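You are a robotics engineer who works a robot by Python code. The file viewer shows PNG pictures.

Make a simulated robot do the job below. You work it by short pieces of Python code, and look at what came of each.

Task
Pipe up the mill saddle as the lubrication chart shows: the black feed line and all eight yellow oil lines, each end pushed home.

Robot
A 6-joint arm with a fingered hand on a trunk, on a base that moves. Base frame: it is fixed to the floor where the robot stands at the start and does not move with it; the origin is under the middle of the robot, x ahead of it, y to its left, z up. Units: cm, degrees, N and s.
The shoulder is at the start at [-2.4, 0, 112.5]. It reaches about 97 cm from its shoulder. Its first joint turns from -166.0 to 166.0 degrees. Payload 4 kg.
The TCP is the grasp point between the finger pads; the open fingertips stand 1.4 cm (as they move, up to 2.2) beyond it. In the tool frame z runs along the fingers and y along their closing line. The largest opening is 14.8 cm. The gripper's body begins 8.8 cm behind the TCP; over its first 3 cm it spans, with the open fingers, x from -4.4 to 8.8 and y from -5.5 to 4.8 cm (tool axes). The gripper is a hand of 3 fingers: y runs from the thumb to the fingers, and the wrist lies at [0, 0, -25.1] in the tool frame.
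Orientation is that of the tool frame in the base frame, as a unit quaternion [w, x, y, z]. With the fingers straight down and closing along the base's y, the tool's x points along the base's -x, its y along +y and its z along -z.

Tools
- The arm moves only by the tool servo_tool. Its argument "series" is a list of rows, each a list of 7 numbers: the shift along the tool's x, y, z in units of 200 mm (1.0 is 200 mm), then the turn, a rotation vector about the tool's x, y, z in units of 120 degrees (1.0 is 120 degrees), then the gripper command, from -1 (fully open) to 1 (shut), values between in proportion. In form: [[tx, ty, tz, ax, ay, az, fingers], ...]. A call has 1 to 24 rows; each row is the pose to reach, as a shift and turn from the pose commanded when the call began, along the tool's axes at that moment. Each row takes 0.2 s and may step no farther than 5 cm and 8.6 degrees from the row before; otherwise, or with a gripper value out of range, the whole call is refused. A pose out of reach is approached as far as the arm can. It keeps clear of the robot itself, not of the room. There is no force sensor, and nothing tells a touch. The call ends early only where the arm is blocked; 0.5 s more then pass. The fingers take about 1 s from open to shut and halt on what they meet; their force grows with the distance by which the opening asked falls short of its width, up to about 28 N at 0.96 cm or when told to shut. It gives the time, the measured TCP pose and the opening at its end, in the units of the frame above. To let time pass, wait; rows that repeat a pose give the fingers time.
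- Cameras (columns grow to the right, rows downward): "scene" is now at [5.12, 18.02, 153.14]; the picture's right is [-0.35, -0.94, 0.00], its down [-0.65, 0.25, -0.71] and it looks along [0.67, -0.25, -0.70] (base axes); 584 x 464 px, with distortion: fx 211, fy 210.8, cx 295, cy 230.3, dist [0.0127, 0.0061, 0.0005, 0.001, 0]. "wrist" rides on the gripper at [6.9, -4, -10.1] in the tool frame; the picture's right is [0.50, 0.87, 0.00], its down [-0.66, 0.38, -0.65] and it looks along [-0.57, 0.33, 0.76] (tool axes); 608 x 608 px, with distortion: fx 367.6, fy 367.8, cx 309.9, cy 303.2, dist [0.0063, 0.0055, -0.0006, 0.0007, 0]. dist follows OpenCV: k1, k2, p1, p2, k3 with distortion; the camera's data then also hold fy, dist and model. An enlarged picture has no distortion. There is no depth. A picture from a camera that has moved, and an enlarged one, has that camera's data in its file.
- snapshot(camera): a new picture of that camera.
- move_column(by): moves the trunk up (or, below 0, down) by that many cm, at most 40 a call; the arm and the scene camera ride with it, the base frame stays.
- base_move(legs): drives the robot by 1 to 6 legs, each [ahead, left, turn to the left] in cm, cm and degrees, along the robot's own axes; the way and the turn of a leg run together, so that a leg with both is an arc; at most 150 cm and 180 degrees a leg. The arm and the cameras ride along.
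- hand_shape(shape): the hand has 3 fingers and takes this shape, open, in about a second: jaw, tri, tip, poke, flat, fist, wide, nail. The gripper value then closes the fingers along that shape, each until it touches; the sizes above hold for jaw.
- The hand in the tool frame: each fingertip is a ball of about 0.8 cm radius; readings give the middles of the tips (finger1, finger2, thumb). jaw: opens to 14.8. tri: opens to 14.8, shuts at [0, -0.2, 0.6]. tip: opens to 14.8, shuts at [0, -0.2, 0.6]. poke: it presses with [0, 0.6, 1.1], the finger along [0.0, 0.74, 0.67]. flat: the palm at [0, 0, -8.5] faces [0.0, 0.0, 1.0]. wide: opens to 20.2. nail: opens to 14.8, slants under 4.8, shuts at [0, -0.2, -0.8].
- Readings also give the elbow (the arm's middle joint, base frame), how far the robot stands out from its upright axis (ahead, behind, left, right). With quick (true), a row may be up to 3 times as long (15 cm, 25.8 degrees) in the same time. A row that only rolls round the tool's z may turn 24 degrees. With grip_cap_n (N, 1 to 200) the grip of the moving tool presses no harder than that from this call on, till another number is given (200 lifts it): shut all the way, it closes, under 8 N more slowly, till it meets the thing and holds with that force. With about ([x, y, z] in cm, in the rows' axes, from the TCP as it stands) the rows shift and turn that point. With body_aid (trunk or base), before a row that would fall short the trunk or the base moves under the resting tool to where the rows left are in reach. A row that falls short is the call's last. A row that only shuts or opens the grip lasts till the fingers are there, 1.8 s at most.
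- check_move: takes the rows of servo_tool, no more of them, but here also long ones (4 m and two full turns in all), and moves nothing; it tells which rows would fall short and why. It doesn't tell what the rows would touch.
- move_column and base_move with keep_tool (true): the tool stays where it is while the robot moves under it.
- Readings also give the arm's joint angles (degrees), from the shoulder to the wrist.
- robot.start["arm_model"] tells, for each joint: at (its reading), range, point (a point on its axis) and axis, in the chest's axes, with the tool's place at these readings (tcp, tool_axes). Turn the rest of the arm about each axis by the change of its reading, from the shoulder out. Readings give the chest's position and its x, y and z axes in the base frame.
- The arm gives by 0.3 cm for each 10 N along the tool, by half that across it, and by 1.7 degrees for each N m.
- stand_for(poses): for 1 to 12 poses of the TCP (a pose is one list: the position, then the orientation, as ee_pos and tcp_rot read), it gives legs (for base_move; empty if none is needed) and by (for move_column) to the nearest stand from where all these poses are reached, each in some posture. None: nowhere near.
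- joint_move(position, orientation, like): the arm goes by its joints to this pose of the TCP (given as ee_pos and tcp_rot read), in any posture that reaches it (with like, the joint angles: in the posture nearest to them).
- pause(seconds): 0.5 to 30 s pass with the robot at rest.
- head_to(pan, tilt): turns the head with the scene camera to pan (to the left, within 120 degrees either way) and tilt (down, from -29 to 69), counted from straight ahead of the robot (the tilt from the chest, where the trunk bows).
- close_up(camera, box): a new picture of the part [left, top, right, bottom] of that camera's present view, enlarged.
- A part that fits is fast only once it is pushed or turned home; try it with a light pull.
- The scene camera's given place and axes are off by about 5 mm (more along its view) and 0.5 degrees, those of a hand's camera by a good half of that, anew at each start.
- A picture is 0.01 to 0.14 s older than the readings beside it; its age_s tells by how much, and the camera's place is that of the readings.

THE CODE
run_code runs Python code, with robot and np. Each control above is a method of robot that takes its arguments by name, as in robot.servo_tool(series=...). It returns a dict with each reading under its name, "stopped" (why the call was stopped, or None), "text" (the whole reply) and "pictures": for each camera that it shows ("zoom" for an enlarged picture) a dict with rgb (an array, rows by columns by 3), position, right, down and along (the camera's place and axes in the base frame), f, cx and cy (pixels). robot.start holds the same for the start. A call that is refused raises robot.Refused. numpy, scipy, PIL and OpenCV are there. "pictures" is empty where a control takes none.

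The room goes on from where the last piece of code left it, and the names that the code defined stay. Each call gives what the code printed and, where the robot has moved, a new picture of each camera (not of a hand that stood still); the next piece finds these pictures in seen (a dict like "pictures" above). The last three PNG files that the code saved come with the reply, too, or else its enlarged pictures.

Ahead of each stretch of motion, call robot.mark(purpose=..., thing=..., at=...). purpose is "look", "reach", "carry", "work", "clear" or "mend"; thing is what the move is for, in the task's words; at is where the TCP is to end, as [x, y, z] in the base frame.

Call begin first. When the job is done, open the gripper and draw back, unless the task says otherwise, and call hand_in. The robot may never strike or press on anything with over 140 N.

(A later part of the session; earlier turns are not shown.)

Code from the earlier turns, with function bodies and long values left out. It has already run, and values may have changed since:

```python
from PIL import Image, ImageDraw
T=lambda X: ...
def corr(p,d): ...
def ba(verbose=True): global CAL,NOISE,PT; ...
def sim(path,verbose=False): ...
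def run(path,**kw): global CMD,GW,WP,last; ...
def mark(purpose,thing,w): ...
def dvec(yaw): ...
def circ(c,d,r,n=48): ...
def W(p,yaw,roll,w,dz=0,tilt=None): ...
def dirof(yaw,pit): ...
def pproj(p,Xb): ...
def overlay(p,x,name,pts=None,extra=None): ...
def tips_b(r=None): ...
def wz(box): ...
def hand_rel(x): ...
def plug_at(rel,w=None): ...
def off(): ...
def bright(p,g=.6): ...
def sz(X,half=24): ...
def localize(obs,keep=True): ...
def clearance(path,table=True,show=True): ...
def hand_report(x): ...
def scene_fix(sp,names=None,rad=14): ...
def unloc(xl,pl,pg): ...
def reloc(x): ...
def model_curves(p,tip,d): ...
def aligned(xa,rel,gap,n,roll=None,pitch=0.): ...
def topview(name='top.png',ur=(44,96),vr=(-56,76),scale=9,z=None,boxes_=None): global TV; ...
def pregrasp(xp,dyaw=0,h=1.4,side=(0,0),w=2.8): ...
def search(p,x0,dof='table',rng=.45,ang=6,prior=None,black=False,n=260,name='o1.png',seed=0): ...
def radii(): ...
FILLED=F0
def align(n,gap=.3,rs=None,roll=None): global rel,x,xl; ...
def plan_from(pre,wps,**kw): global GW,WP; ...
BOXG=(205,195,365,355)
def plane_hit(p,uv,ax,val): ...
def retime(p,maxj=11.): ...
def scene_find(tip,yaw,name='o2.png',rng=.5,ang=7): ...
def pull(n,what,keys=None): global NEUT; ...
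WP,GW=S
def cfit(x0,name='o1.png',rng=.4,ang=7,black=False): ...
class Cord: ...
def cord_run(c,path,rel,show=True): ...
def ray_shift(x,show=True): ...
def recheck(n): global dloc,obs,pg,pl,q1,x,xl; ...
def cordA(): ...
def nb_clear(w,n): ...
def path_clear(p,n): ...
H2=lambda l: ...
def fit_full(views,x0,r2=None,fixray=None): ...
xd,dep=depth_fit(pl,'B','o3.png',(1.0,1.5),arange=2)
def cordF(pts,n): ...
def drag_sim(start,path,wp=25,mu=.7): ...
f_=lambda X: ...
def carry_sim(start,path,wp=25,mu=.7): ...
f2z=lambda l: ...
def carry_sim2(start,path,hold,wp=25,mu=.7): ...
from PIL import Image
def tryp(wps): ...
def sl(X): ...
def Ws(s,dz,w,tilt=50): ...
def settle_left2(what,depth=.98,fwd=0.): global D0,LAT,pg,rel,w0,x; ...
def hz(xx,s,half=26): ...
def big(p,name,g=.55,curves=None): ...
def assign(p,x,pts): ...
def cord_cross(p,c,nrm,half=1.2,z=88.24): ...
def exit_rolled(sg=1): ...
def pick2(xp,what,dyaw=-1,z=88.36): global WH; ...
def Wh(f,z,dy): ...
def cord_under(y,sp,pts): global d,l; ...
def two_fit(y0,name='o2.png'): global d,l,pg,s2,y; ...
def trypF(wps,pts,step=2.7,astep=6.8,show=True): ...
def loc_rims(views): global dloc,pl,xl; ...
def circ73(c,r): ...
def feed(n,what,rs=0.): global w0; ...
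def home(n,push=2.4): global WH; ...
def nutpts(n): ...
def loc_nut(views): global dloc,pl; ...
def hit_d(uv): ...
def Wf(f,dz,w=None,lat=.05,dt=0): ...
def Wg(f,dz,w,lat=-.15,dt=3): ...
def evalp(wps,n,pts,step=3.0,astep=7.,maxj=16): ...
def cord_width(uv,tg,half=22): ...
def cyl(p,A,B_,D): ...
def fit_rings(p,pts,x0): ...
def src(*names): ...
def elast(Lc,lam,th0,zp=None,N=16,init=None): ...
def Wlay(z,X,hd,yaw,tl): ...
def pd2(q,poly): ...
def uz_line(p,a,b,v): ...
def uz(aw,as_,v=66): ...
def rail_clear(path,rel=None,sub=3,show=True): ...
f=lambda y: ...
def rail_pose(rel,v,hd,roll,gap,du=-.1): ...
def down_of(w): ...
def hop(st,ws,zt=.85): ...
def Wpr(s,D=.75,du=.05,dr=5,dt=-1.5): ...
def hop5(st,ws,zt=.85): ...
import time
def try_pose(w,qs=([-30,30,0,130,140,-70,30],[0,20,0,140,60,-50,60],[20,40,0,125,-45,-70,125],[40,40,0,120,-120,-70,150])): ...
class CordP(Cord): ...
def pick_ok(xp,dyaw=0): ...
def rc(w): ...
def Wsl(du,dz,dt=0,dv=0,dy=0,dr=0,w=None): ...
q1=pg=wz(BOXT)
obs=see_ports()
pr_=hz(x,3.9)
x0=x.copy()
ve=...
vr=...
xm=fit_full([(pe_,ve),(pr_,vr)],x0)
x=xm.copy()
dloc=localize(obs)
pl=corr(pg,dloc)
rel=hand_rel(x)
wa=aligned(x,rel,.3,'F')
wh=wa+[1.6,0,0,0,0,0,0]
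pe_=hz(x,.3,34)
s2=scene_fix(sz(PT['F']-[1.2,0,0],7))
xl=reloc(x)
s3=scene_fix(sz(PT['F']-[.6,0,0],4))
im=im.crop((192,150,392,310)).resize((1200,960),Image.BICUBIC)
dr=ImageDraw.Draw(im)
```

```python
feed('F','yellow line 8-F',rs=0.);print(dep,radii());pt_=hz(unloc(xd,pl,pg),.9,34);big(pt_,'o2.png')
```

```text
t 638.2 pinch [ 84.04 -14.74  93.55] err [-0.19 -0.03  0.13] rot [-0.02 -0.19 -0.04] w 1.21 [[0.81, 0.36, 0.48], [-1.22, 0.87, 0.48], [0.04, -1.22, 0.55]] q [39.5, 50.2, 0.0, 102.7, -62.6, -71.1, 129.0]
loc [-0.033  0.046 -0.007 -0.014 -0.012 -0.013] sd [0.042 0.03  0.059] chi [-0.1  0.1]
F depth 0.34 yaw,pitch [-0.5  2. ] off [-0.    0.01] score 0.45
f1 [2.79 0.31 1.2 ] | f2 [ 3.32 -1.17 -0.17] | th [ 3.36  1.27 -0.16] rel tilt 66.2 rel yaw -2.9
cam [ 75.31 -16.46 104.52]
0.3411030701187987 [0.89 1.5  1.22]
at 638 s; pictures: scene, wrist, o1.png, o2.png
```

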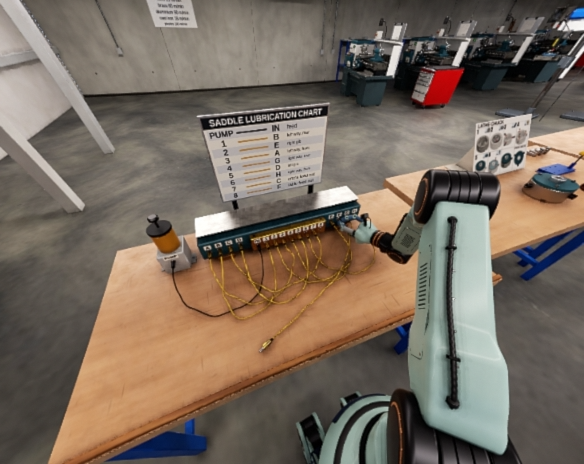

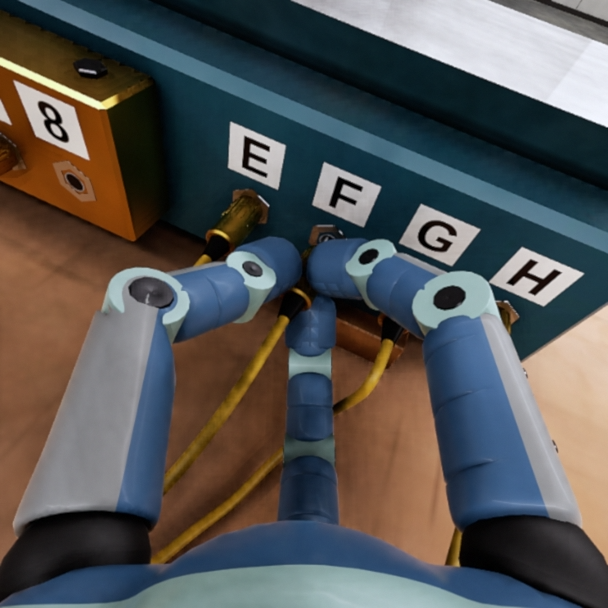

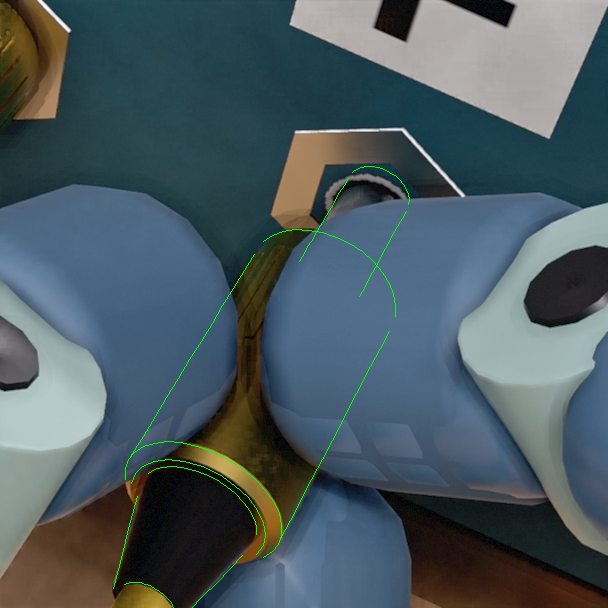

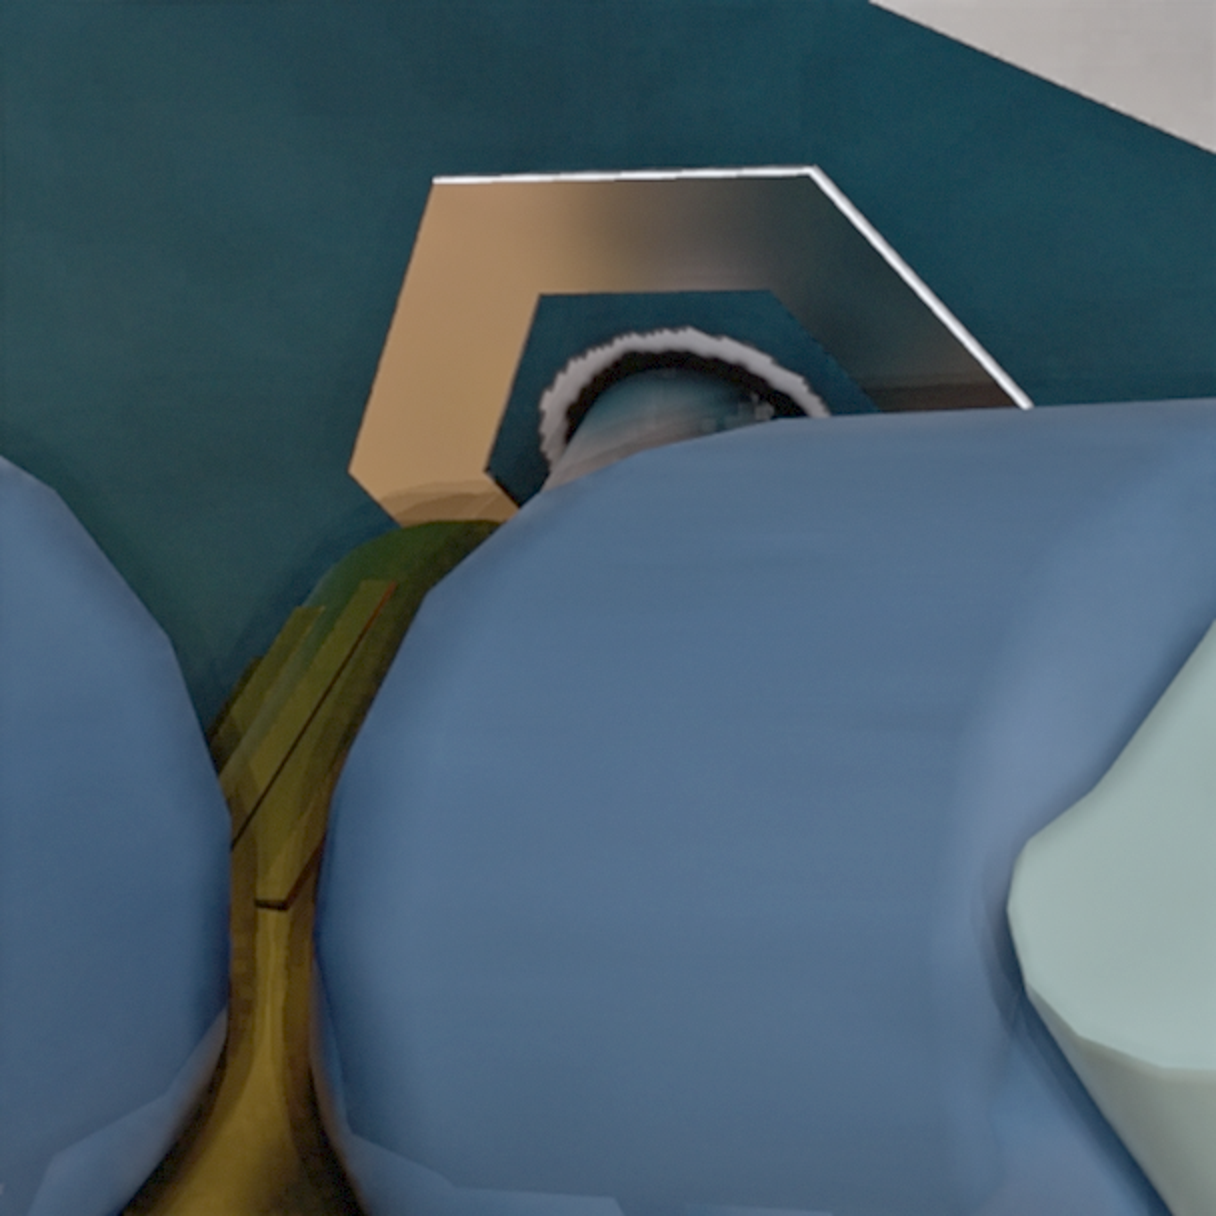

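```python
home('F',2.4);print(dep,radii());pt_=hz(unloc(xd,pl,pg),2.2,50);big(pt_,'o1.png')
if dep>1.15:
    print(pull('F','yellow line 8-F'),dep,radii());pt_=hz(unloc(xd,pl,pg),2.2,50);big(pt_,'o2.png')
```

```text
t 639.5 pinch [ 85.22 -14.83  93.62] err [-0.82 -0.23  0.3 ] rot [ 0.1  -0.31 -0.15] w 1.27 [[0.72, 0.23, 0.32], [-1.22, 0.73, 0.57], [-0.06, -1.09, 0.54]] q [38.6, 50.9, 0.0, 100.4, -62.1, -70.0, 130.4]
loc [-0.015  0.048  0.003 -0.015 -0.004 -0.012] sd [0.044 0.028 0.058] chi [-0.   0.1]
F depth 1.38 yaw,pitch [2.  1.9] off [0.01 0.  ] score 0.37
f1 [2.88 0.36 1.19] | f2 [ 3.15 -1.05 -0.23] | th [ 3.18  1.11 -0.13] rel tilt 68.2 rel yaw -1.2
cam [ 76.44 -16.63 104.58]
1.3762809095575053 [0.76 1.42 1.09]
t 640.4 pinch [ 84.93 -14.79  93.56] err [ 0.18 -0.07  0.15] rot [ 0.01 -0.33 -0.22] w 1.16 [[0.73, 0.31, 0.44], [-1.01, 0.84, 0.55], [-0.06, -1.09, 0.54]] q [39.0, 50.6, 0.0, 101.4, -62.1, -70.6, 129.6]
loc [ 0.022 -0.018  0.01   0.005  0.009  0.006] sd [0.044 0.029 0.058] chi [ 0. -0.]
F depth 1.27 yaw,pitch [1.5 1.2] off [0.02 0.01] score 0.41
f1 [2.86 0.29 1.14] | f2 [ 3.17 -1.05 -0.05] | th [ 3.31  1.09 -0.18] rel tilt 68.5 rel yaw -2.1
cam [ 76.22 -16.52 104.56]
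True 1.2675786299044063 [0.79 1.31 1.09]
at 640 s; pictures: scene, wrist, o1.png, o3.png, o2.png
```

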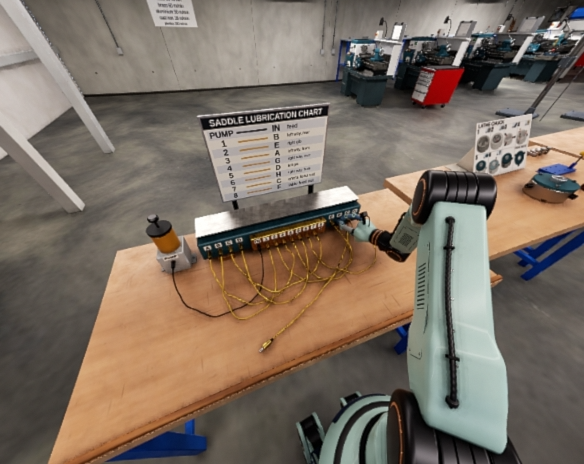

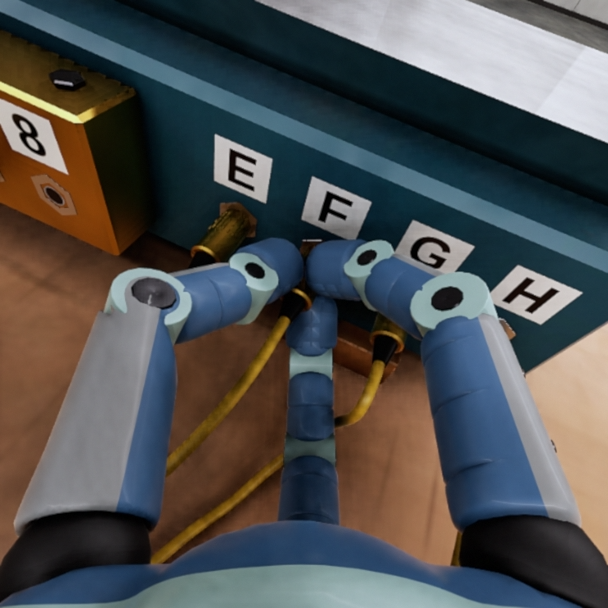

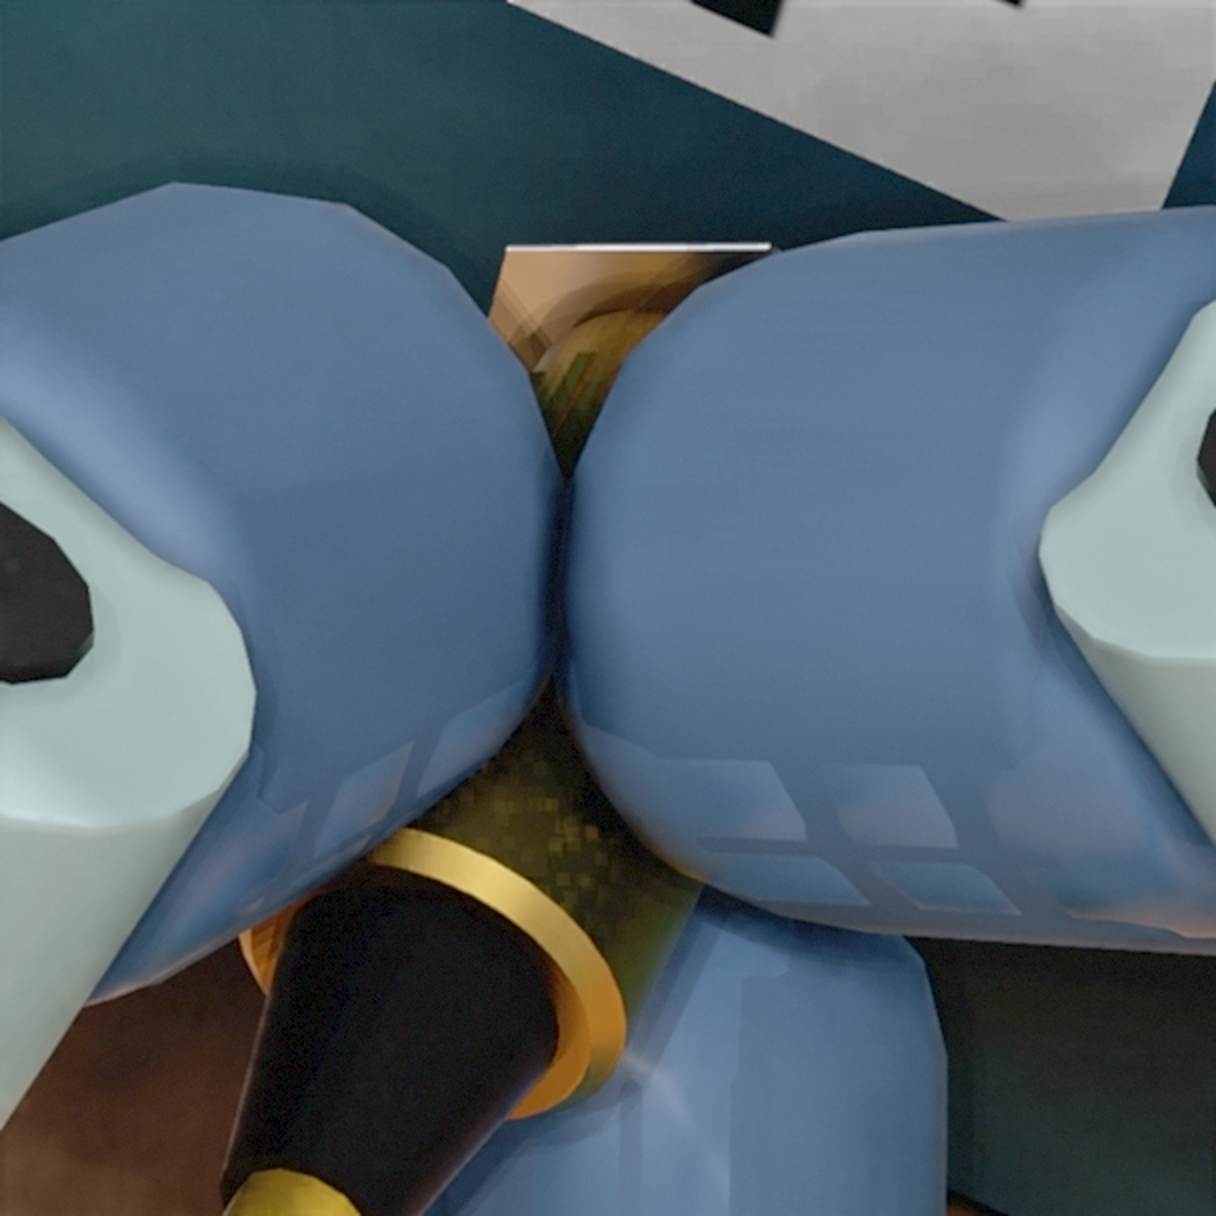

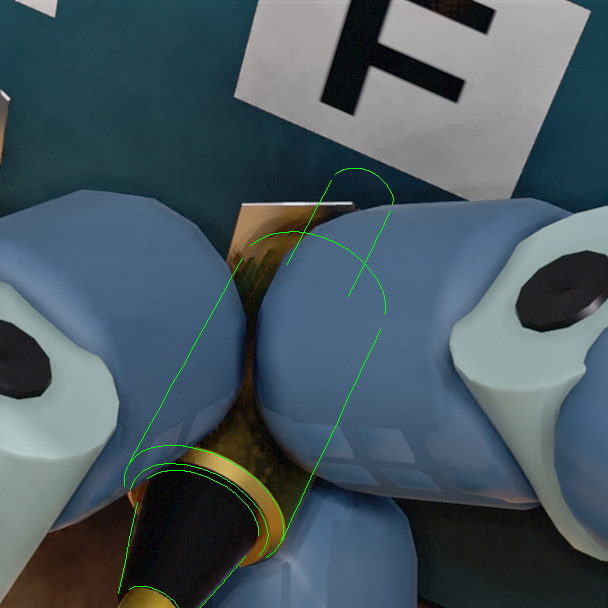

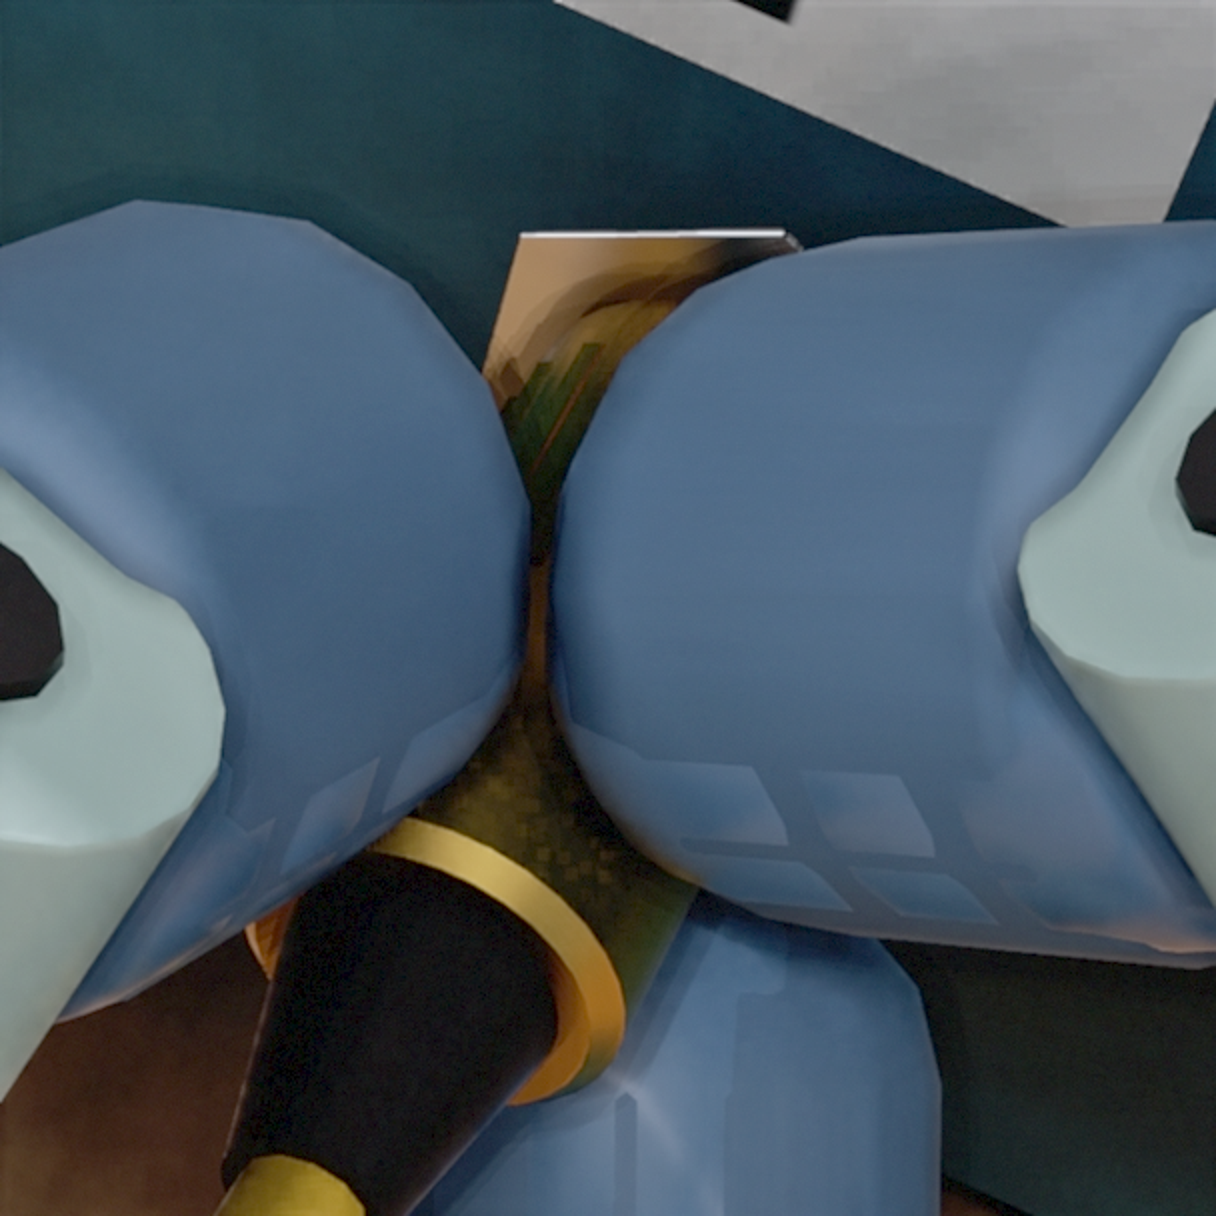

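```python
FILLED.add('F');topview('top.png',ur=(42,80),vr=(-30,50),scale=13.5,z=88.2)
```

```text
at 640 s; pictures: top.png
```

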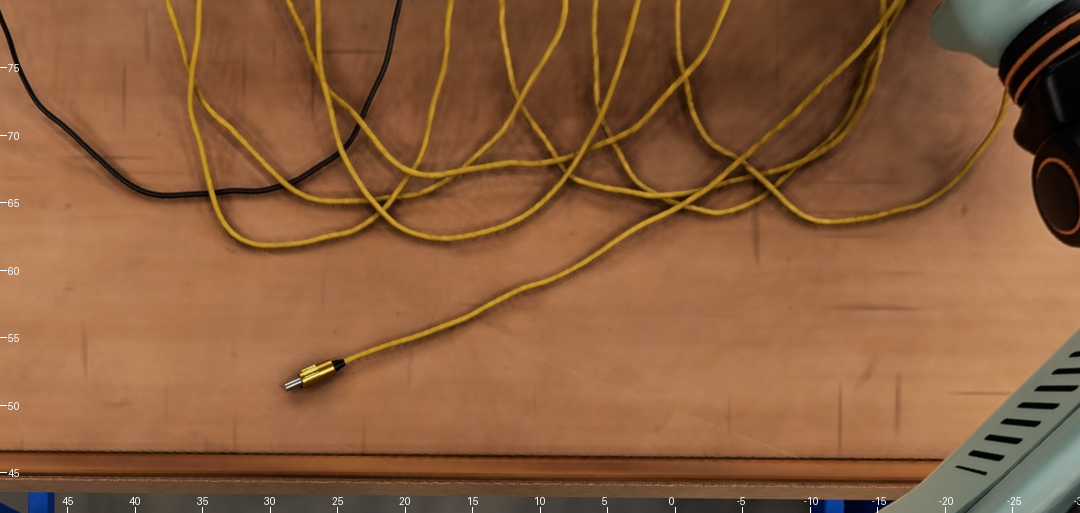

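```python
xs=scene_find((51.4,28.6),113,name='o1.png',rng=.7,ang=8)
RU=46.0;TILT=52.;APIN=3.33;hov=pregrasp(xs,dyaw=0,h=1.3,w=2.2);wg=hov.copy();wg[2]=88.5;print(rc(wg),try_pose(wg,qs=([40,40,0,120,-120,-70,150],[0,30,0,130,-120,-60,90])))
print(try_pose(np.array([46.05,26,90.2,110,52,22,1]),qs=([40,40,0,120,-120,-70,150],[0,30,0,130,-120,-60,90])),try_pose(np.array([46.05,26,89.5,112,50,29,1]),qs=([40,40,0,120,-120,-70,150],[0,30,0,130,-120,-60,90])))
pre,wps=exit_rolled();d2=wps[0].copy();d2[3]+=2;e2=wps[1].copy();e2[3]+=12;e2[2]-=1;e2[1]+=2
for mid in([[75,-4,101.5,42,56,24,2.6],[66,10,100,78,53,11,2.5],hov+[3.0,-3.6,3.6,-10,0,2,.1]],[[76,-3,101.5,45,56,24,2.6],[68,12,100,82,53,11,2.5],hov+[3.6,-3.0,3.6,-8,0,2,.1]]):
    p=plan_from(pre,[d2,e2,*mid,hov],step=4.4,astep=8.0);p=retime(p,15);print(sim(p));clearance(p[1:]);path_clear(p[1:10],'F')
print(sim(p,True));print(p.round(1))
```

```text
plug [ 51.1   28.88  88.63 114.08  -0.  ] score 1.2 1.2 res 0.63
(3.47, 'th', -0.28, [[51.8, 27.3, 90.6], [53.9, 26.4, 88.5], [51.1, 25.2, 88.5]]) (np.float64(0.0), [1, 34, 0, 129, -122, -57, 71])
(np.float64(0.0), [-1, 32, 0, 132, -129, -60, 95]) (np.float64(0.0), [-4, 35, 0, 128, -135, -62, 105])
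{'n': 23, 'err': np.float64(0.0), 'maxstep': np.float64(9.2), 'j6': (-74, -58), 'j4': 129, 'end': array([   1.,   31.,    0.,  129., -123.,  -58.,   73.])}
clear {'saddle': (0.33, 'f1', 0), 'footR': (0.98, 'f2', 0), 'table': (1.05, 'f2', 21), 'plugG': (1.14, 'f1', 0), 'plugE': (0.66, 'th', 0), 'plugF': (-0.01, 'f2', 0)}
neighbours {'Gcord': (-1.0, 'f2', 3), 'Eplug': (0.58, 'th', 0), 'Ecord': (0.78, 'th', 0)}
{'n': 23, 'err': np.float64(0.0), 'maxstep': np.float64(9.4), 'j6': (-76, -58), 'j4': 129, 'end': array([   1.,   31.,    0.,  129., -123.,  -58.,   73.])}
clear {'saddle': (0.33, 'f1', 0), 'footR': (0.98, 'f2', 0), 'table': (1.05, 'f2', 21), 'plugG': (1.14, 'f1', 0), 'plugE': (0.66, 'th', 0), 'plugF': (-0.01, 'f2', 0)}
neighbours {'Gcord': (-0.97, 'f2', 3), 'Eplug': (0.58, 'th', 0), 'Ecord': (0.78, 'th', 0)}
[[  39.   51.    0.  101.  -62.  -70.  130.    1.]
 [  39.   51.    0.  101.  -62.  -70.  130.    0.]
 [  41.   50.    0.  104.  -63.  -72.  129.    3.]
 [  42.   48.    0.  104.  -67.  -71.  131.    4.]
 [  43.   47.    0.  102.  -72.  -71.  134.    4.]
 [  44.   45.    0.   99.  -81.  -70.  139.    9.]
 [  44.   42.    0.   98.  -88.  -69.  139.    7.]
 [  43.   40.    0.   97.  -95.  -70.  139.    7.]
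 [  42.   38.    0.   97. -100.  -71.  137.    6.]
 [  40.   37.    0.   97. -105.  -73.  135.    5.]
 [  38.   35.    0.   98. -110.  -74.  133.    4.]
 [  36.   33.    0.   99. -113.  -75.  129.    4.]
 [  33.   32.    0.  101. -117.  -75.  125.    4.]
 [  30.   31.    0.  102. -120.  -76.  121.    4.]
 [  27.   30.    0.  104. -122.  -76.  117.    4.]
 [  24.   29.    0.  106. -124.  -75.  112.    5.]
 [  20.   27.    0.  109. -126.  -74.  107.    5.]
 [  17.   26.    0.  114. -127.  -72.  101.    6.]
 [  14.   25.    0.  119. -127.  -69.   94.    7.]
 [  10.   26.    0.  124. -126.  -65.   87.    7.]
 [   6.   27.    0.  127. -125.  -62.   81.    7.]
 [   3.   30.    0.  129. -123.  -59.   75.    6.]
 [   1.   31.    0.  129. -123.  -58.   73.    2.]]
{'n': 23, 'err': np.float64(0.0), 'maxstep': np.float64(9.4), 'j6': (-76, -58), 'j4': 129, 'end': array([   1.,   31.,    0.,  129., -123.,  -58.,   73.])}
[[ 85.1 -14.7  93.4   5.1  71.8  46.    1.6]
 [ 84.9 -14.7  93.4   5.1  71.8  46.    2.1]
 [ 83.1 -15.1  93.8   5.1  71.8  46.    2.2]
 [ 82.2 -15.6  94.6   5.1  69.8  46.    2.2]
 [ 82.  -15.7  95.5   6.5  68.3  46.    2.3]
 [ 81.4 -15.3  97.5  10.6  65.2  43.7   2.4]
 [ 80.9 -14.2  99.   14.9  62.7  38.7   2.6]
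 [ 80.1 -12.7  99.9  20.3  60.8  34.8   2.6]
 [ 79.2 -10.5 100.6  26.6  59.1  31.6   2.6]
 [ 78.1  -7.8 101.1  33.2  57.8  28.7   2.6]
 [ 76.9  -5.  101.4  40.   56.7  26.    2.6]
 [ 75.6  -2.2 101.5  47.   55.8  23.2   2.6]
 [ 74.3   0.6 101.4  54.2  55.   20.5   2.6]
 [ 73.    3.5 101.2  61.4  54.4  18.    2.6]
 [ 71.4   6.5 100.8  68.8  53.8  15.6   2.6]
 [ 69.7   9.5 100.4  76.2  53.3  13.1   2.5]
 [ 67.5  12.7  99.9  83.5  52.9  10.4   2.5]
 [ 64.6  15.7  98.7  90.1  52.5   7.9   2.5]
 [ 61.6  18.3  97.1  95.8  52.3   5.6   2.4]
 [ 58.6  20.8  95.3 101.2  52.1   3.6   2.4]
 [ 55.6  23.2  93.2 107.   52.    1.7   2.3]
 [ 53.3  25.2  90.8 112.3  52.    0.4   2.2]
 [ 52.5  25.8  89.9 114.1  52.    0.    2.2]]
at 640 s; pictures: o1.png
```

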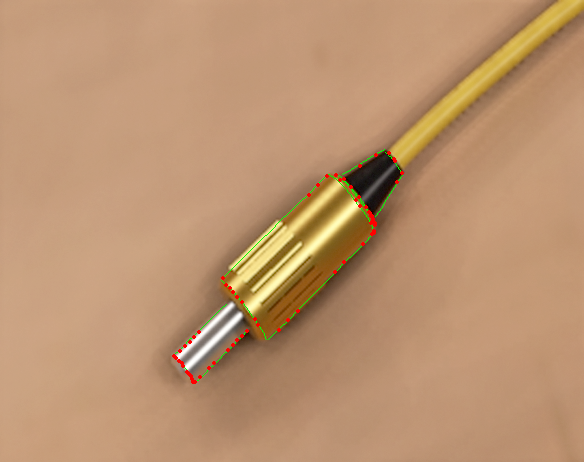

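```python
mark('clear','yellow line 8-F',p[3]);run(p[:4],grip_cap_n=5)
mark('reach','yellow line 8-F: second plug',hov);run(p[4:],grip_cap_n=5);time.sleep(.4)
pg=wz(BOXG);xp=search(pg,xs,rng=.6,ang=7,n=600);hand_report(xp);print(off().round(2))
s2=scene_fix(sz(PT['F']-[1.5,-2,0],12));Image.fromarray(bright(s2,.6)['rgb']).resize((1168,924),Image.BICUBIC).save('o3.png')
```

```text
t 641.7 pinch [ 82.06 -15.83  94.56] err [-0.19 -0.22 -0.05] rot [ 0.11 -0.08  0.  ] w 2.28 [[1.55, 0.89, 0.56], [-1.77, 0.98, 0.63], [0.01, -1.89, 0.6]] q [42.3, 48.1, 0.0, 103.7, -67.6, -71.1, 131.4]
t 646.0 pinch [52.51 25.73 89.95] err [ 0.06 -0.11  0.03] rot [-0.05 -0.03  0.02] w 2.23 [[1.71, 1.02, 0.64], [-1.61, 1.01, 0.64], [0.01, -1.89, 0.6]] q [1.7, 31.0, 0.0, 129.4, -123.1, -58.1, 72.6]
plug [ 51.14  28.96  88.63 114.14   0.  ] score 1.04 1.03 res 0.9
f1 [1.67 0.03 3.53] | f2 [ 3.45 -1.62  1.27] | th [3.51 1.71 1.25] rel tilt 51.9 rel yaw 0.0
[-0.02 -0.13  0.05]
scene fix []
at 646 s; pictures: scene, wrist, o1.png, o3.png
```

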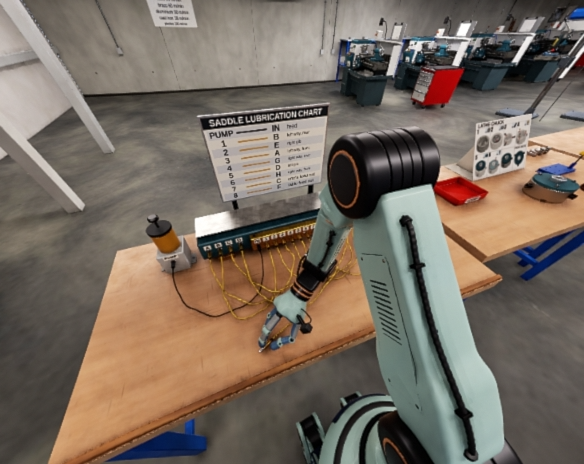

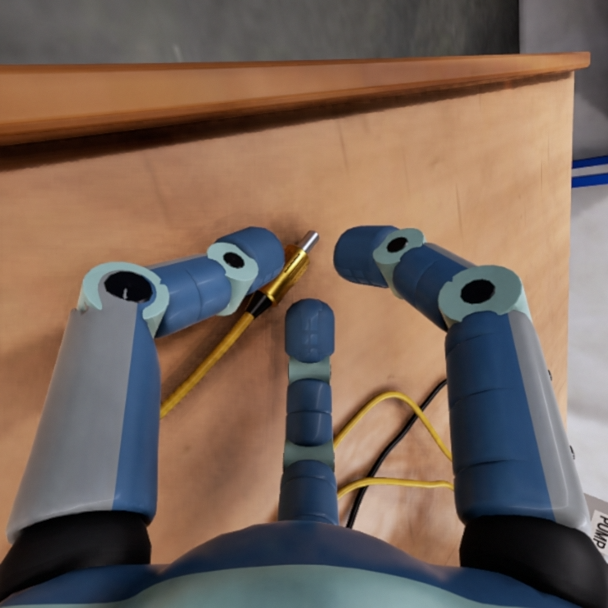

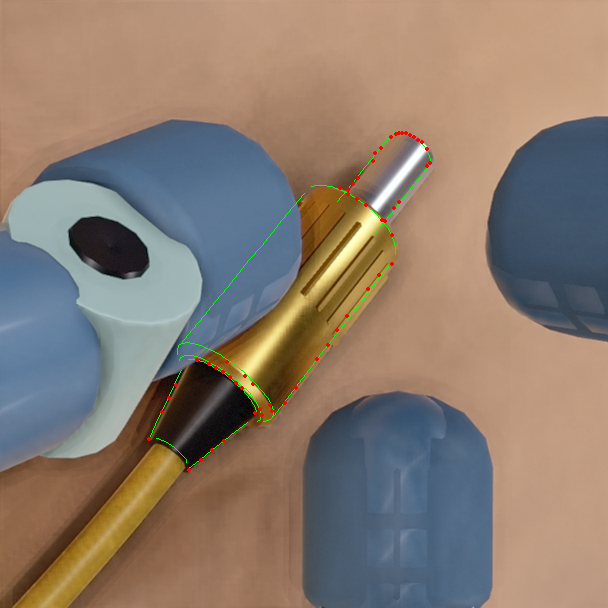

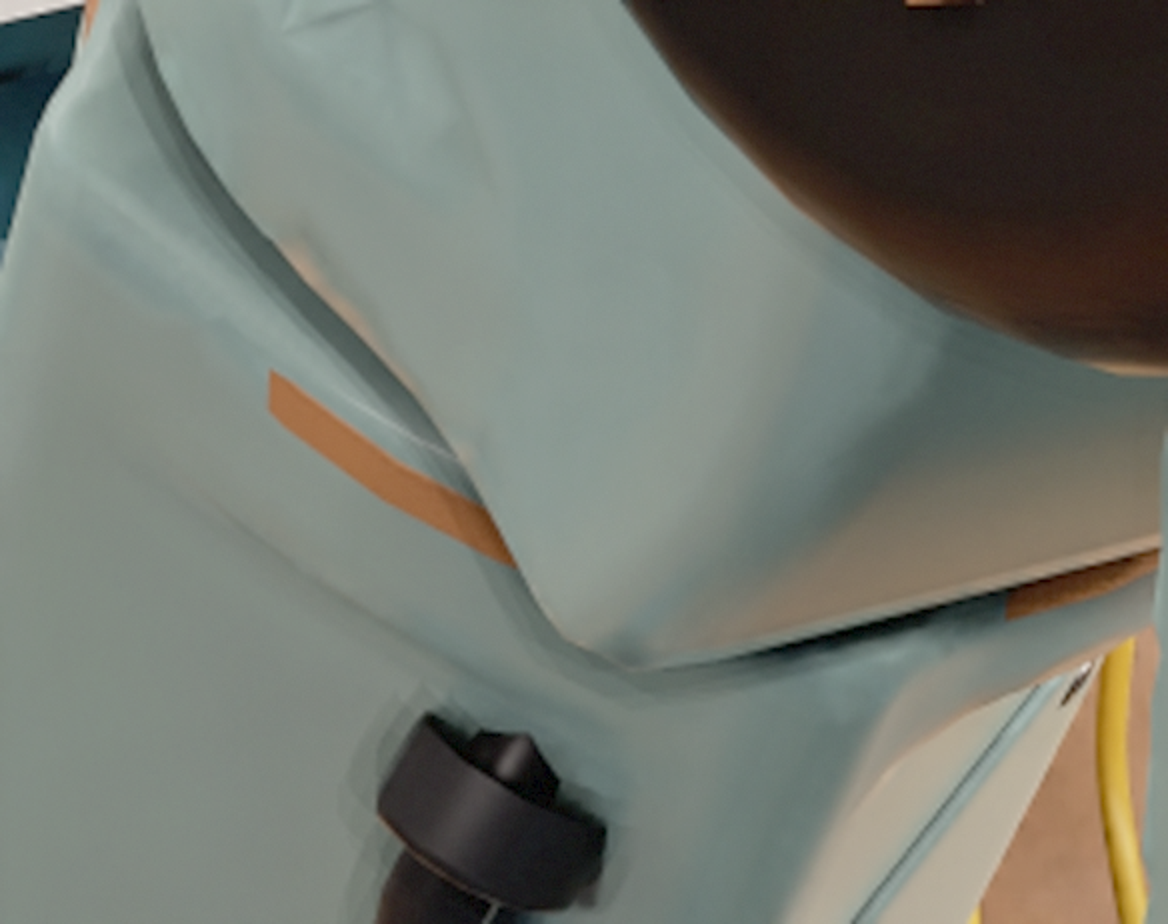

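```python
CAP=5;APIN=3.3;WH=1.0;o=off()*np.array([.6,.7,0]);gp=xp[:3]-APIN*dvec(xp[3])-o;gp[2]=88.43;yaw=xp[3]+.5
mark('reach','yellow line 8-F: second plug',W(gp,yaw,0,WH))
run([W(gp,yaw,0,2.1,.7),W(gp,yaw,0,2.0,.2),W(gp,yaw,0,WH,.05),W(gp,yaw,0,WH,0)],grip_cap_n=CAP);print(radii(),tips_b().round(2).tolist());time.sleep(.2)
pg=wz(BOXG);x=search(pg,xp,rng=.3,ang=5,n=400);hand_report(x)
RU=46.0;relq=hand_rel(x);st=np.r_[WP,WH]
ptsF=[[51.1,28.9,88.63],[53.1,24.5,88.5],[56.5,15,88.25],[59.5,8,88.25],[63.5,2,88.25],[67.5,-4,88.7],[72,-9,89],[77,-13,91],[81,-15,93.4],[83.5,-15.2,93.79],[88.3,-15.2,93.79]]
for v_,hd in((24,112),(22,112),(20,112),(22,120),(20,120)):
    ws=rail_pose(relq,v_,hd,21,0.,du=-.05);p=hop5(st,ws)
    c=Cord(ptsF,fixed=True);c.X[-3:]=[[83.5,-15.2,93.79],[85.1,-15.2,93.79],[88.3,-15.2,93.79]];xx=plug_at(relq,st);d=dirof(xx[3],xx[4])
    for _ in range(3): c.step(xx[:3]-3.2*d,d)
    o_=cord_run(c,p,relq,False);print(v_,hd,o_[:,5:].round().astype(int).tolist(),sim(p))
```

```text
t 647.3 pinch [52.51 25.78 88.51] err [ 0.02 -0.26  0.08] rot [0.04 0.16 0.21] w 1.84 [[0.77, 0.55, 0.32], [-1.07, 0.95, 0.4], [-0.03, -1.17, 0.29]] q [1.3, 33.6, 0.0, 128.3, -122.6, -57.5, 71.3]
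[0.95 1.43 1.17] [[52.2, 26.68, 90.1], [53.68, 26.49, 88.94], [51.62, 25.33, 88.89]]
plug [ 51.1   28.78  88.63 117.11   0.  ] score 0.95 0.95 res 0.8
f1 [ 2.38 -0.03  1.47] | f2 [ 3.22 -1.26  0.32] | th [3.31 1.1  0.26] rel tilt 52.1 rel yaw 2.3
24 112 [[-11, -9, 2, -7, -30], [2, -16, -8, -8, -33], [22, -16, -21, -15, -35], [33, -11, -24, -20, -33], [33, -2, -21, -22, -30]] {'n': 5, 'err': np.float64(0.0), 'maxstep': np.float64(7.6), 'j6': (-60, -59), 'j4': 135, 'end': array([   2.,   31.,    0.,  133., -132.,  -60.,   93.])}
22 112 [[-14, -9, 7, -8, -30], [4, -12, 9, -6, -29], [18, -12, 2, -9, -30], [32, -8, -7, -16, -31], [28, -1, -3, -16, -28]] {'n': 5, 'err': np.float64(0.0), 'maxstep': np.float64(7.6), 'j6': (-60, -59), 'j4': 135, 'end': array([   5.,   31.,    0.,  133., -134.,  -60.,   93.])}
20 112 [[-14, -9, 10, -8, -29], [6, -6, 27, -3, -23], [14, -10, 18, -1, -26], [31, -6, 7, -9, -29], [26, 0, 9, -9, -28]] {'n': 5, 'err': np.float64(0.0), 'maxstep': np.float64(7.6), 'j6': (-61, -59), 'j4': 134, 'end': array([   8.,   31.,    0.,  133., -137.,  -61.,   92.])}
22 120 [[-21, -10, 5, -9, -29], [3, -12, 9, -7, -29], [16, -12, 2, -9, -30], [25, -9, -7, -14, -31], [20, -3, -1, -14, -28]] {'n': 5, 'err': np.float64(0.0), 'maxstep': np.float64(8.0), 'j6': (-63, -60), 'j4': 132, 'end': array([   2.,   32.,    0.,  130., -140.,  -63.,   95.])}
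20 120 [[-21, -9, 7, -9, -29], [8, -6, 27, -5, -23], [15, -8, 21, -1, -25], [30, -6, 7, -9, -28], [22, -1, 11, -8, -27]] {'n': 5, 'err': np.float64(0.0), 'maxstep': np.float64(8.0), 'j6': (-63, -60), 'j4': 131, 'end': array([   5.,   32.,    0.,  129., -143.,  -63.,   94.])}
at 647 s; pictures: scene, wrist, o1.png
```

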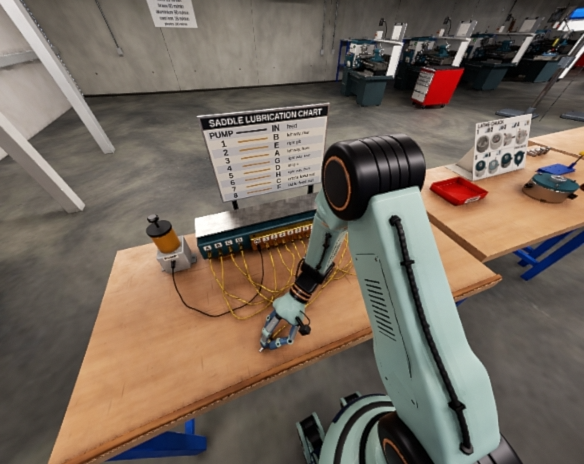

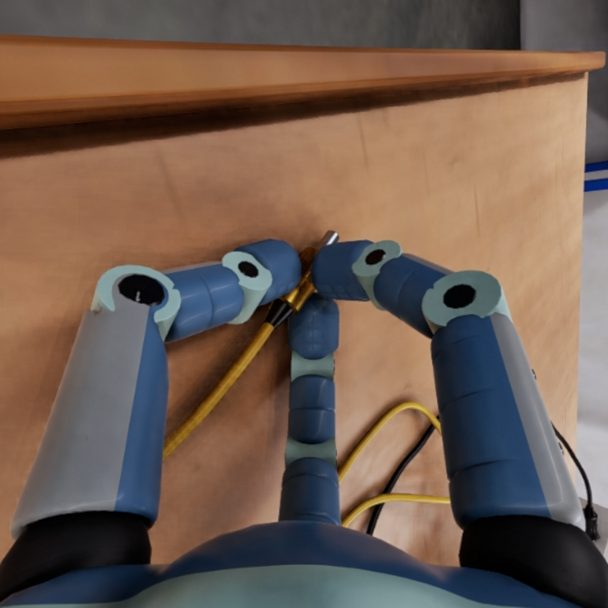

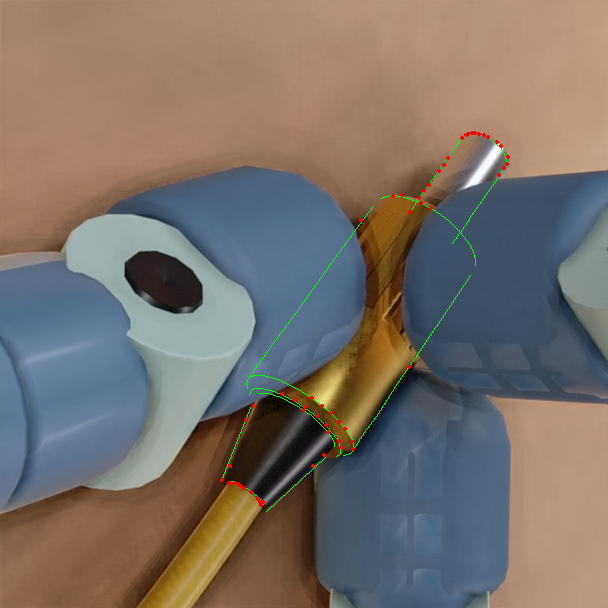

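```python
pe=wz((0,20,150,170));big(pe,'o1.png',.8)
```

```text
at 647 s; pictures: o1.png
```

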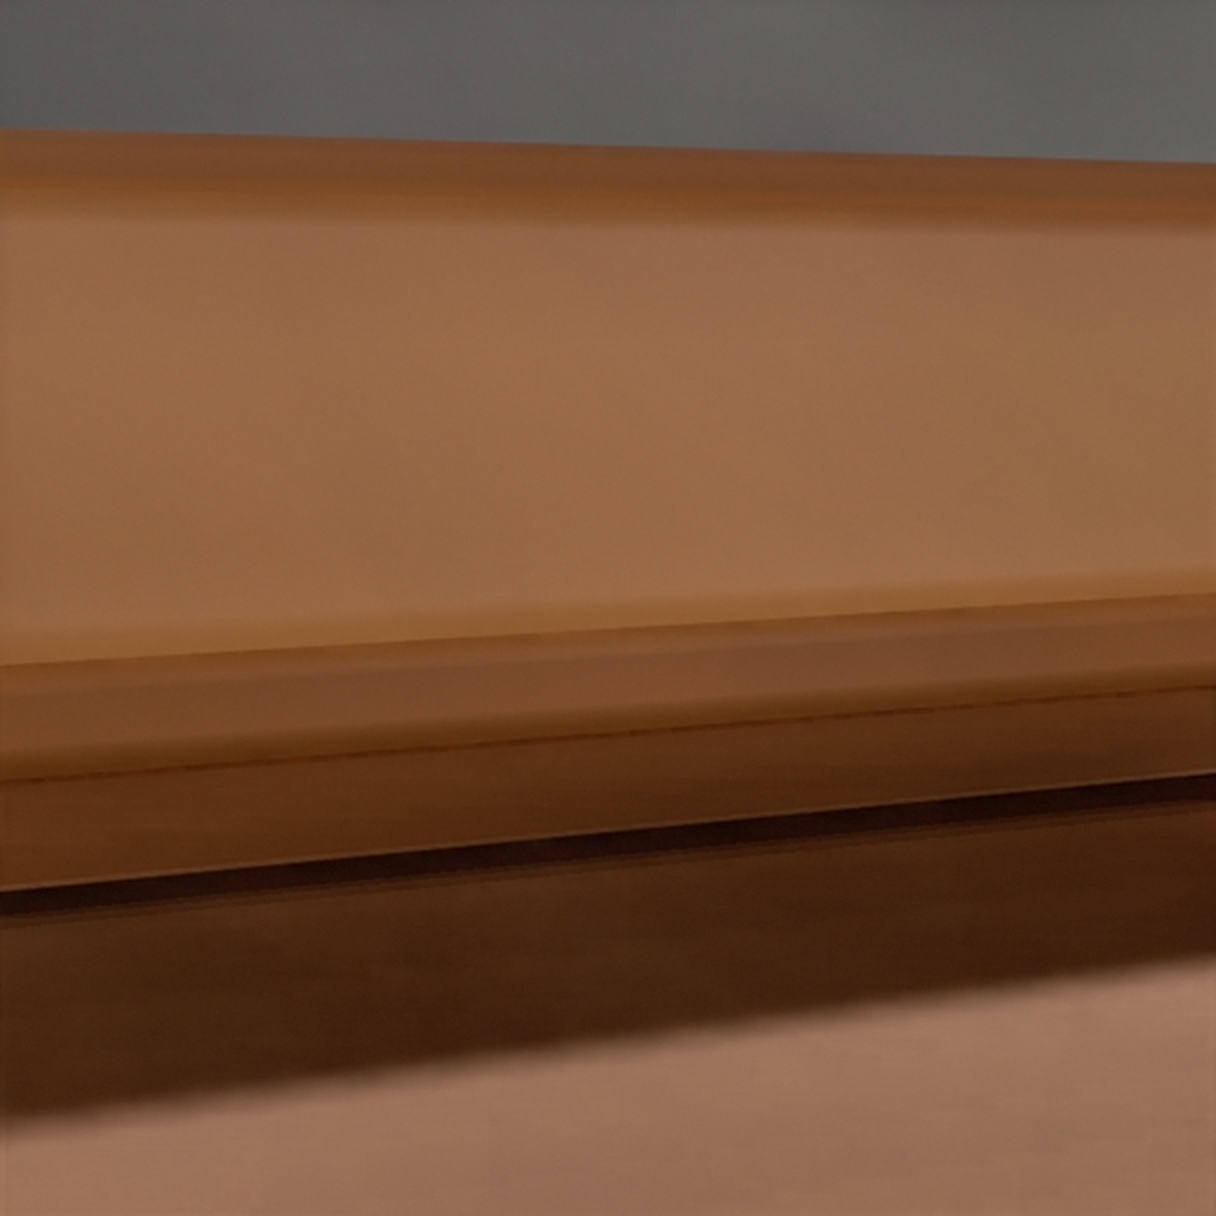

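```python
print(T(pe['position']).round(2))
for nm_,pts,z_ in(('foot',[(0,890),(1216,772)],88.2),('face top',[(0,782),(1216,685)],89.4),('top in',[(0,660),(1216,590)],89.62),('top out',[(0,205),(1216,225)],89.62)):
    print(nm_,[plane_hit(pe,q,2,z_)[:2].round(2).tolist() for q in H2(pts)])
RU=45.92;ws=rail_pose(relq,21.3,113,21,0.,du=-.03);p=hop5(st,ws);print(p.round(2),sim(p));rail_clear(p,relq)
w0=ws.copy();rows=np.array([Wpr(s,D=.72,du=.06,dr=6,dt=-2)+[.04*s,-.08*s,0,5*s,0,0,0] for s in(.35,.7,1)]);print([rc(w)[:3] for w in rows])
```

```text
[48.13 17.88 99.36]
foot [[45.92, 19.54], [45.96, 23.06]]
face top [[45.92, 19.47], [45.96, 22.59]]
top in [[45.71, 19.54], [45.75, 22.59]]
top out [[44.76, 19.96], [44.8, 22.97]]
[[ 52.43  25.99  89.98 113.87  51.86   3.99   1.  ]
 [ 50.88  24.88  90.93 113.04  51.7    8.3    1.  ]
 [ 48.05  22.83  91.08 112.21  51.54  12.6    1.  ]
 [ 45.96  21.33  90.88 111.39  51.39  16.8    1.  ]
 [ 45.76  21.18  90.18 110.58  51.24  21.     1.  ]] {'n': 5, 'err': np.float64(0.0), 'maxstep': np.float64(7.7), 'j6': (-61, -59), 'j4': 134, 'end': array([   6.,   31.,    0.,  133., -136.,  -61.,   93.])}
((3.82, 'th', 6), (0.27, 'f2', 0), 5.16)
((2.99, 'th', 2), (1.53, 'f2', 1), 3.86)
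((1.34, 'th', 0), (2.05, 'f2', 2), 1.5)
((0.78, 'f2', 0), (1.66, 'f2', 2), 0.71)
((0.2, 'f2', 0), (0.78, 'f2', 2), 0.0)
[(0.16, 'th', 0.42), (-0.04, 'th', 0.07), (-0.25, 'th', -0.16)]
at 647 s; pictures: none, as the robot has not moved
```

```python
ws[2]+=.03;ws[0]+=.03;p=hop5(st,ws)
mark('carry','yellow line 8-F: second plug, on to the rail',ws);run(p,grip_cap_n=5);print(radii(),tips_b().round(2).tolist())
pg=wz(BOXG);x=cfit(plug_at(relq),rng=.35,ang=6)
```

```text
t 648.8 pinch [45.8  20.99 90.19] err [ 0.01 -0.19 -0.02] rot [-0.28 -0.19 -0.22] w 1.51 [[0.8, 0.46, 0.35], [-1.05, 0.83, 0.53], [0.0, -1.41, 0.46]] q [6.2, 30.8, 0.0, 132.9, -136.4, -60.7, 92.9]
[0.92 1.34 1.41] [[45.97, 22.1, 91.62], [46.91, 21.65, 90.05], [44.78, 20.66, 90.81]]
plug [ 44.61  24.12  90.34 110.55  -0.14] score 1.09 1.07 res 0.6
centred [ 44.61  24.2   90.19 110.55  -0.14]
f1 [2.44 0.01 1.52] | f2 [ 3.2  -1.23  0.3 ] | th [3.37 1.23 0.18] rel tilt 51.1 rel yaw 0.2
at 649 s; pictures: scene, wrist, o1.png
```

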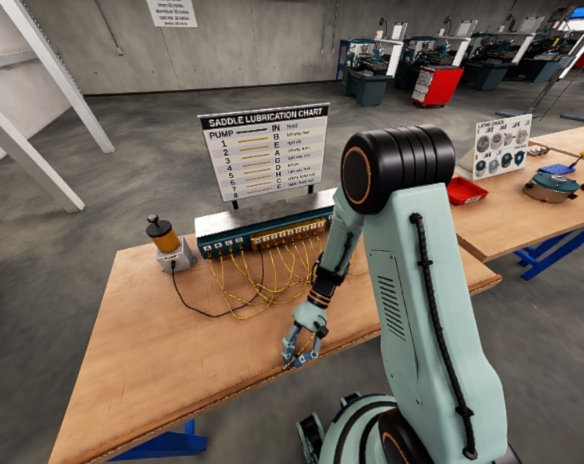

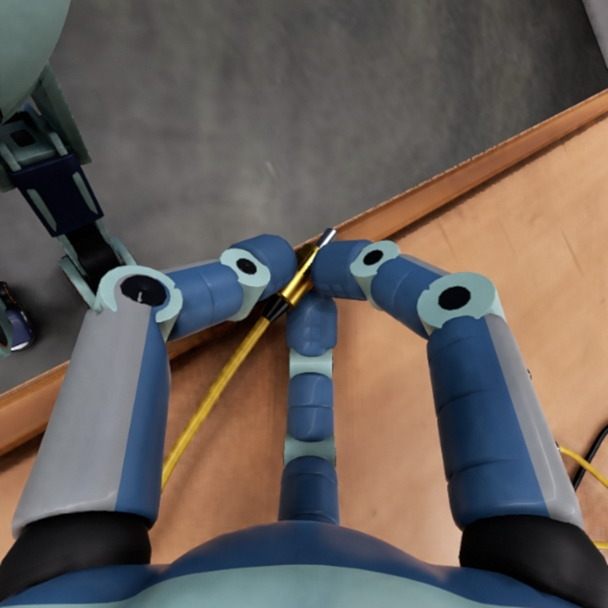

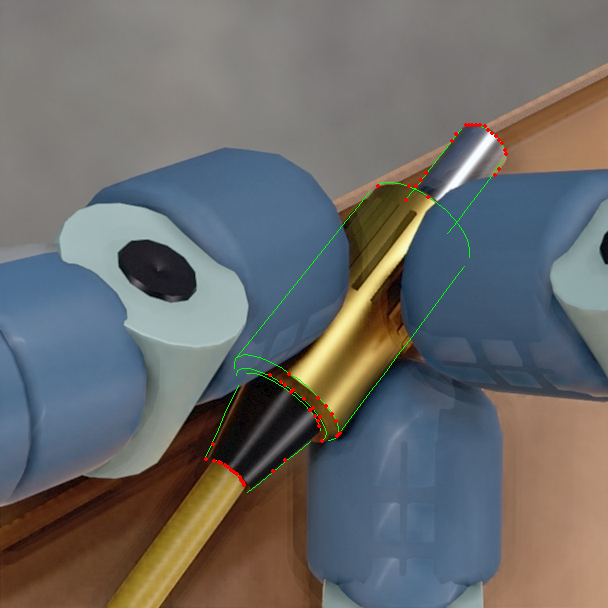

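```python
w0=np.r_[WP,WH]
rows=np.array([Wpr(s,D=.7,du=.08,dr=6,dt=-2)+[0,0,0,5*s,0,0,0] for s in(.35,.7,1)]);rail_clear(rows);print(sim(rows))
mark('work','yellow line 8-F: settle plug in the grip',rows[-1]);run(rows,grip_cap_n=1);print(radii(),tips_b().round(2).tolist());time.sleep(.5)
pg=wz(BOXG);x=cfit(x+[-.2,0,0,6,0],rng=.35,ang=8);print(hand_rel(x));pz=hz(x,2.6,54);big(pz,'o2.png',.55)
```

```text
((0.19, 'f2', 0), (0.46, 'f2', 2), 9)
((-0.0, 'th', 0), (0.11, 'f2', 2), 9)
((-0.2, 'th', 0), (-0.11, 'f2', 2), 9)
{'n': 3, 'err': np.float64(0.0), 'maxstep': np.float64(3.9), 'j6': (-63, -62), 'j4': 131, 'end': array([   2.,   34.,    0.,  128., -143.,  -63.,  102.])}
t 649.9 pinch [45.95 20.95 89.73] err [ 0.08 -0.23  0.22] rot [-0.02  0.15 -0.06] w 1.58 [[1.23, 0.72, 0.54], [-1.17, 0.69, 0.56], [0.03, -1.46, 0.5]] q [2.0, 33.5, 0.0, 127.5, -143.2, -63.5, 102.2]
[1.43 1.36 1.46] [[46.03, 22.65, 91.29], [46.9, 21.57, 89.33], [44.96, 20.57, 90.47]]
plug [ 44.27  23.98  90.38 122.62   0.41] score 1.13 1.13 res 0.67
centred [ 44.26  24.04  90.26 122.62   0.41]
f1 [ 2.11 -0.18  1.27] | f2 [ 3.51 -1.2  -0.4 ] | th [ 3.3   1.25 -0.39] rel tilt 52.2 rel yaw 6.5
(array([1.656, 0.427, 2.876]), array([0.584, 0.207, 0.785]))
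at 650 s; pictures: scene, wrist, o1.png, o2.png
```

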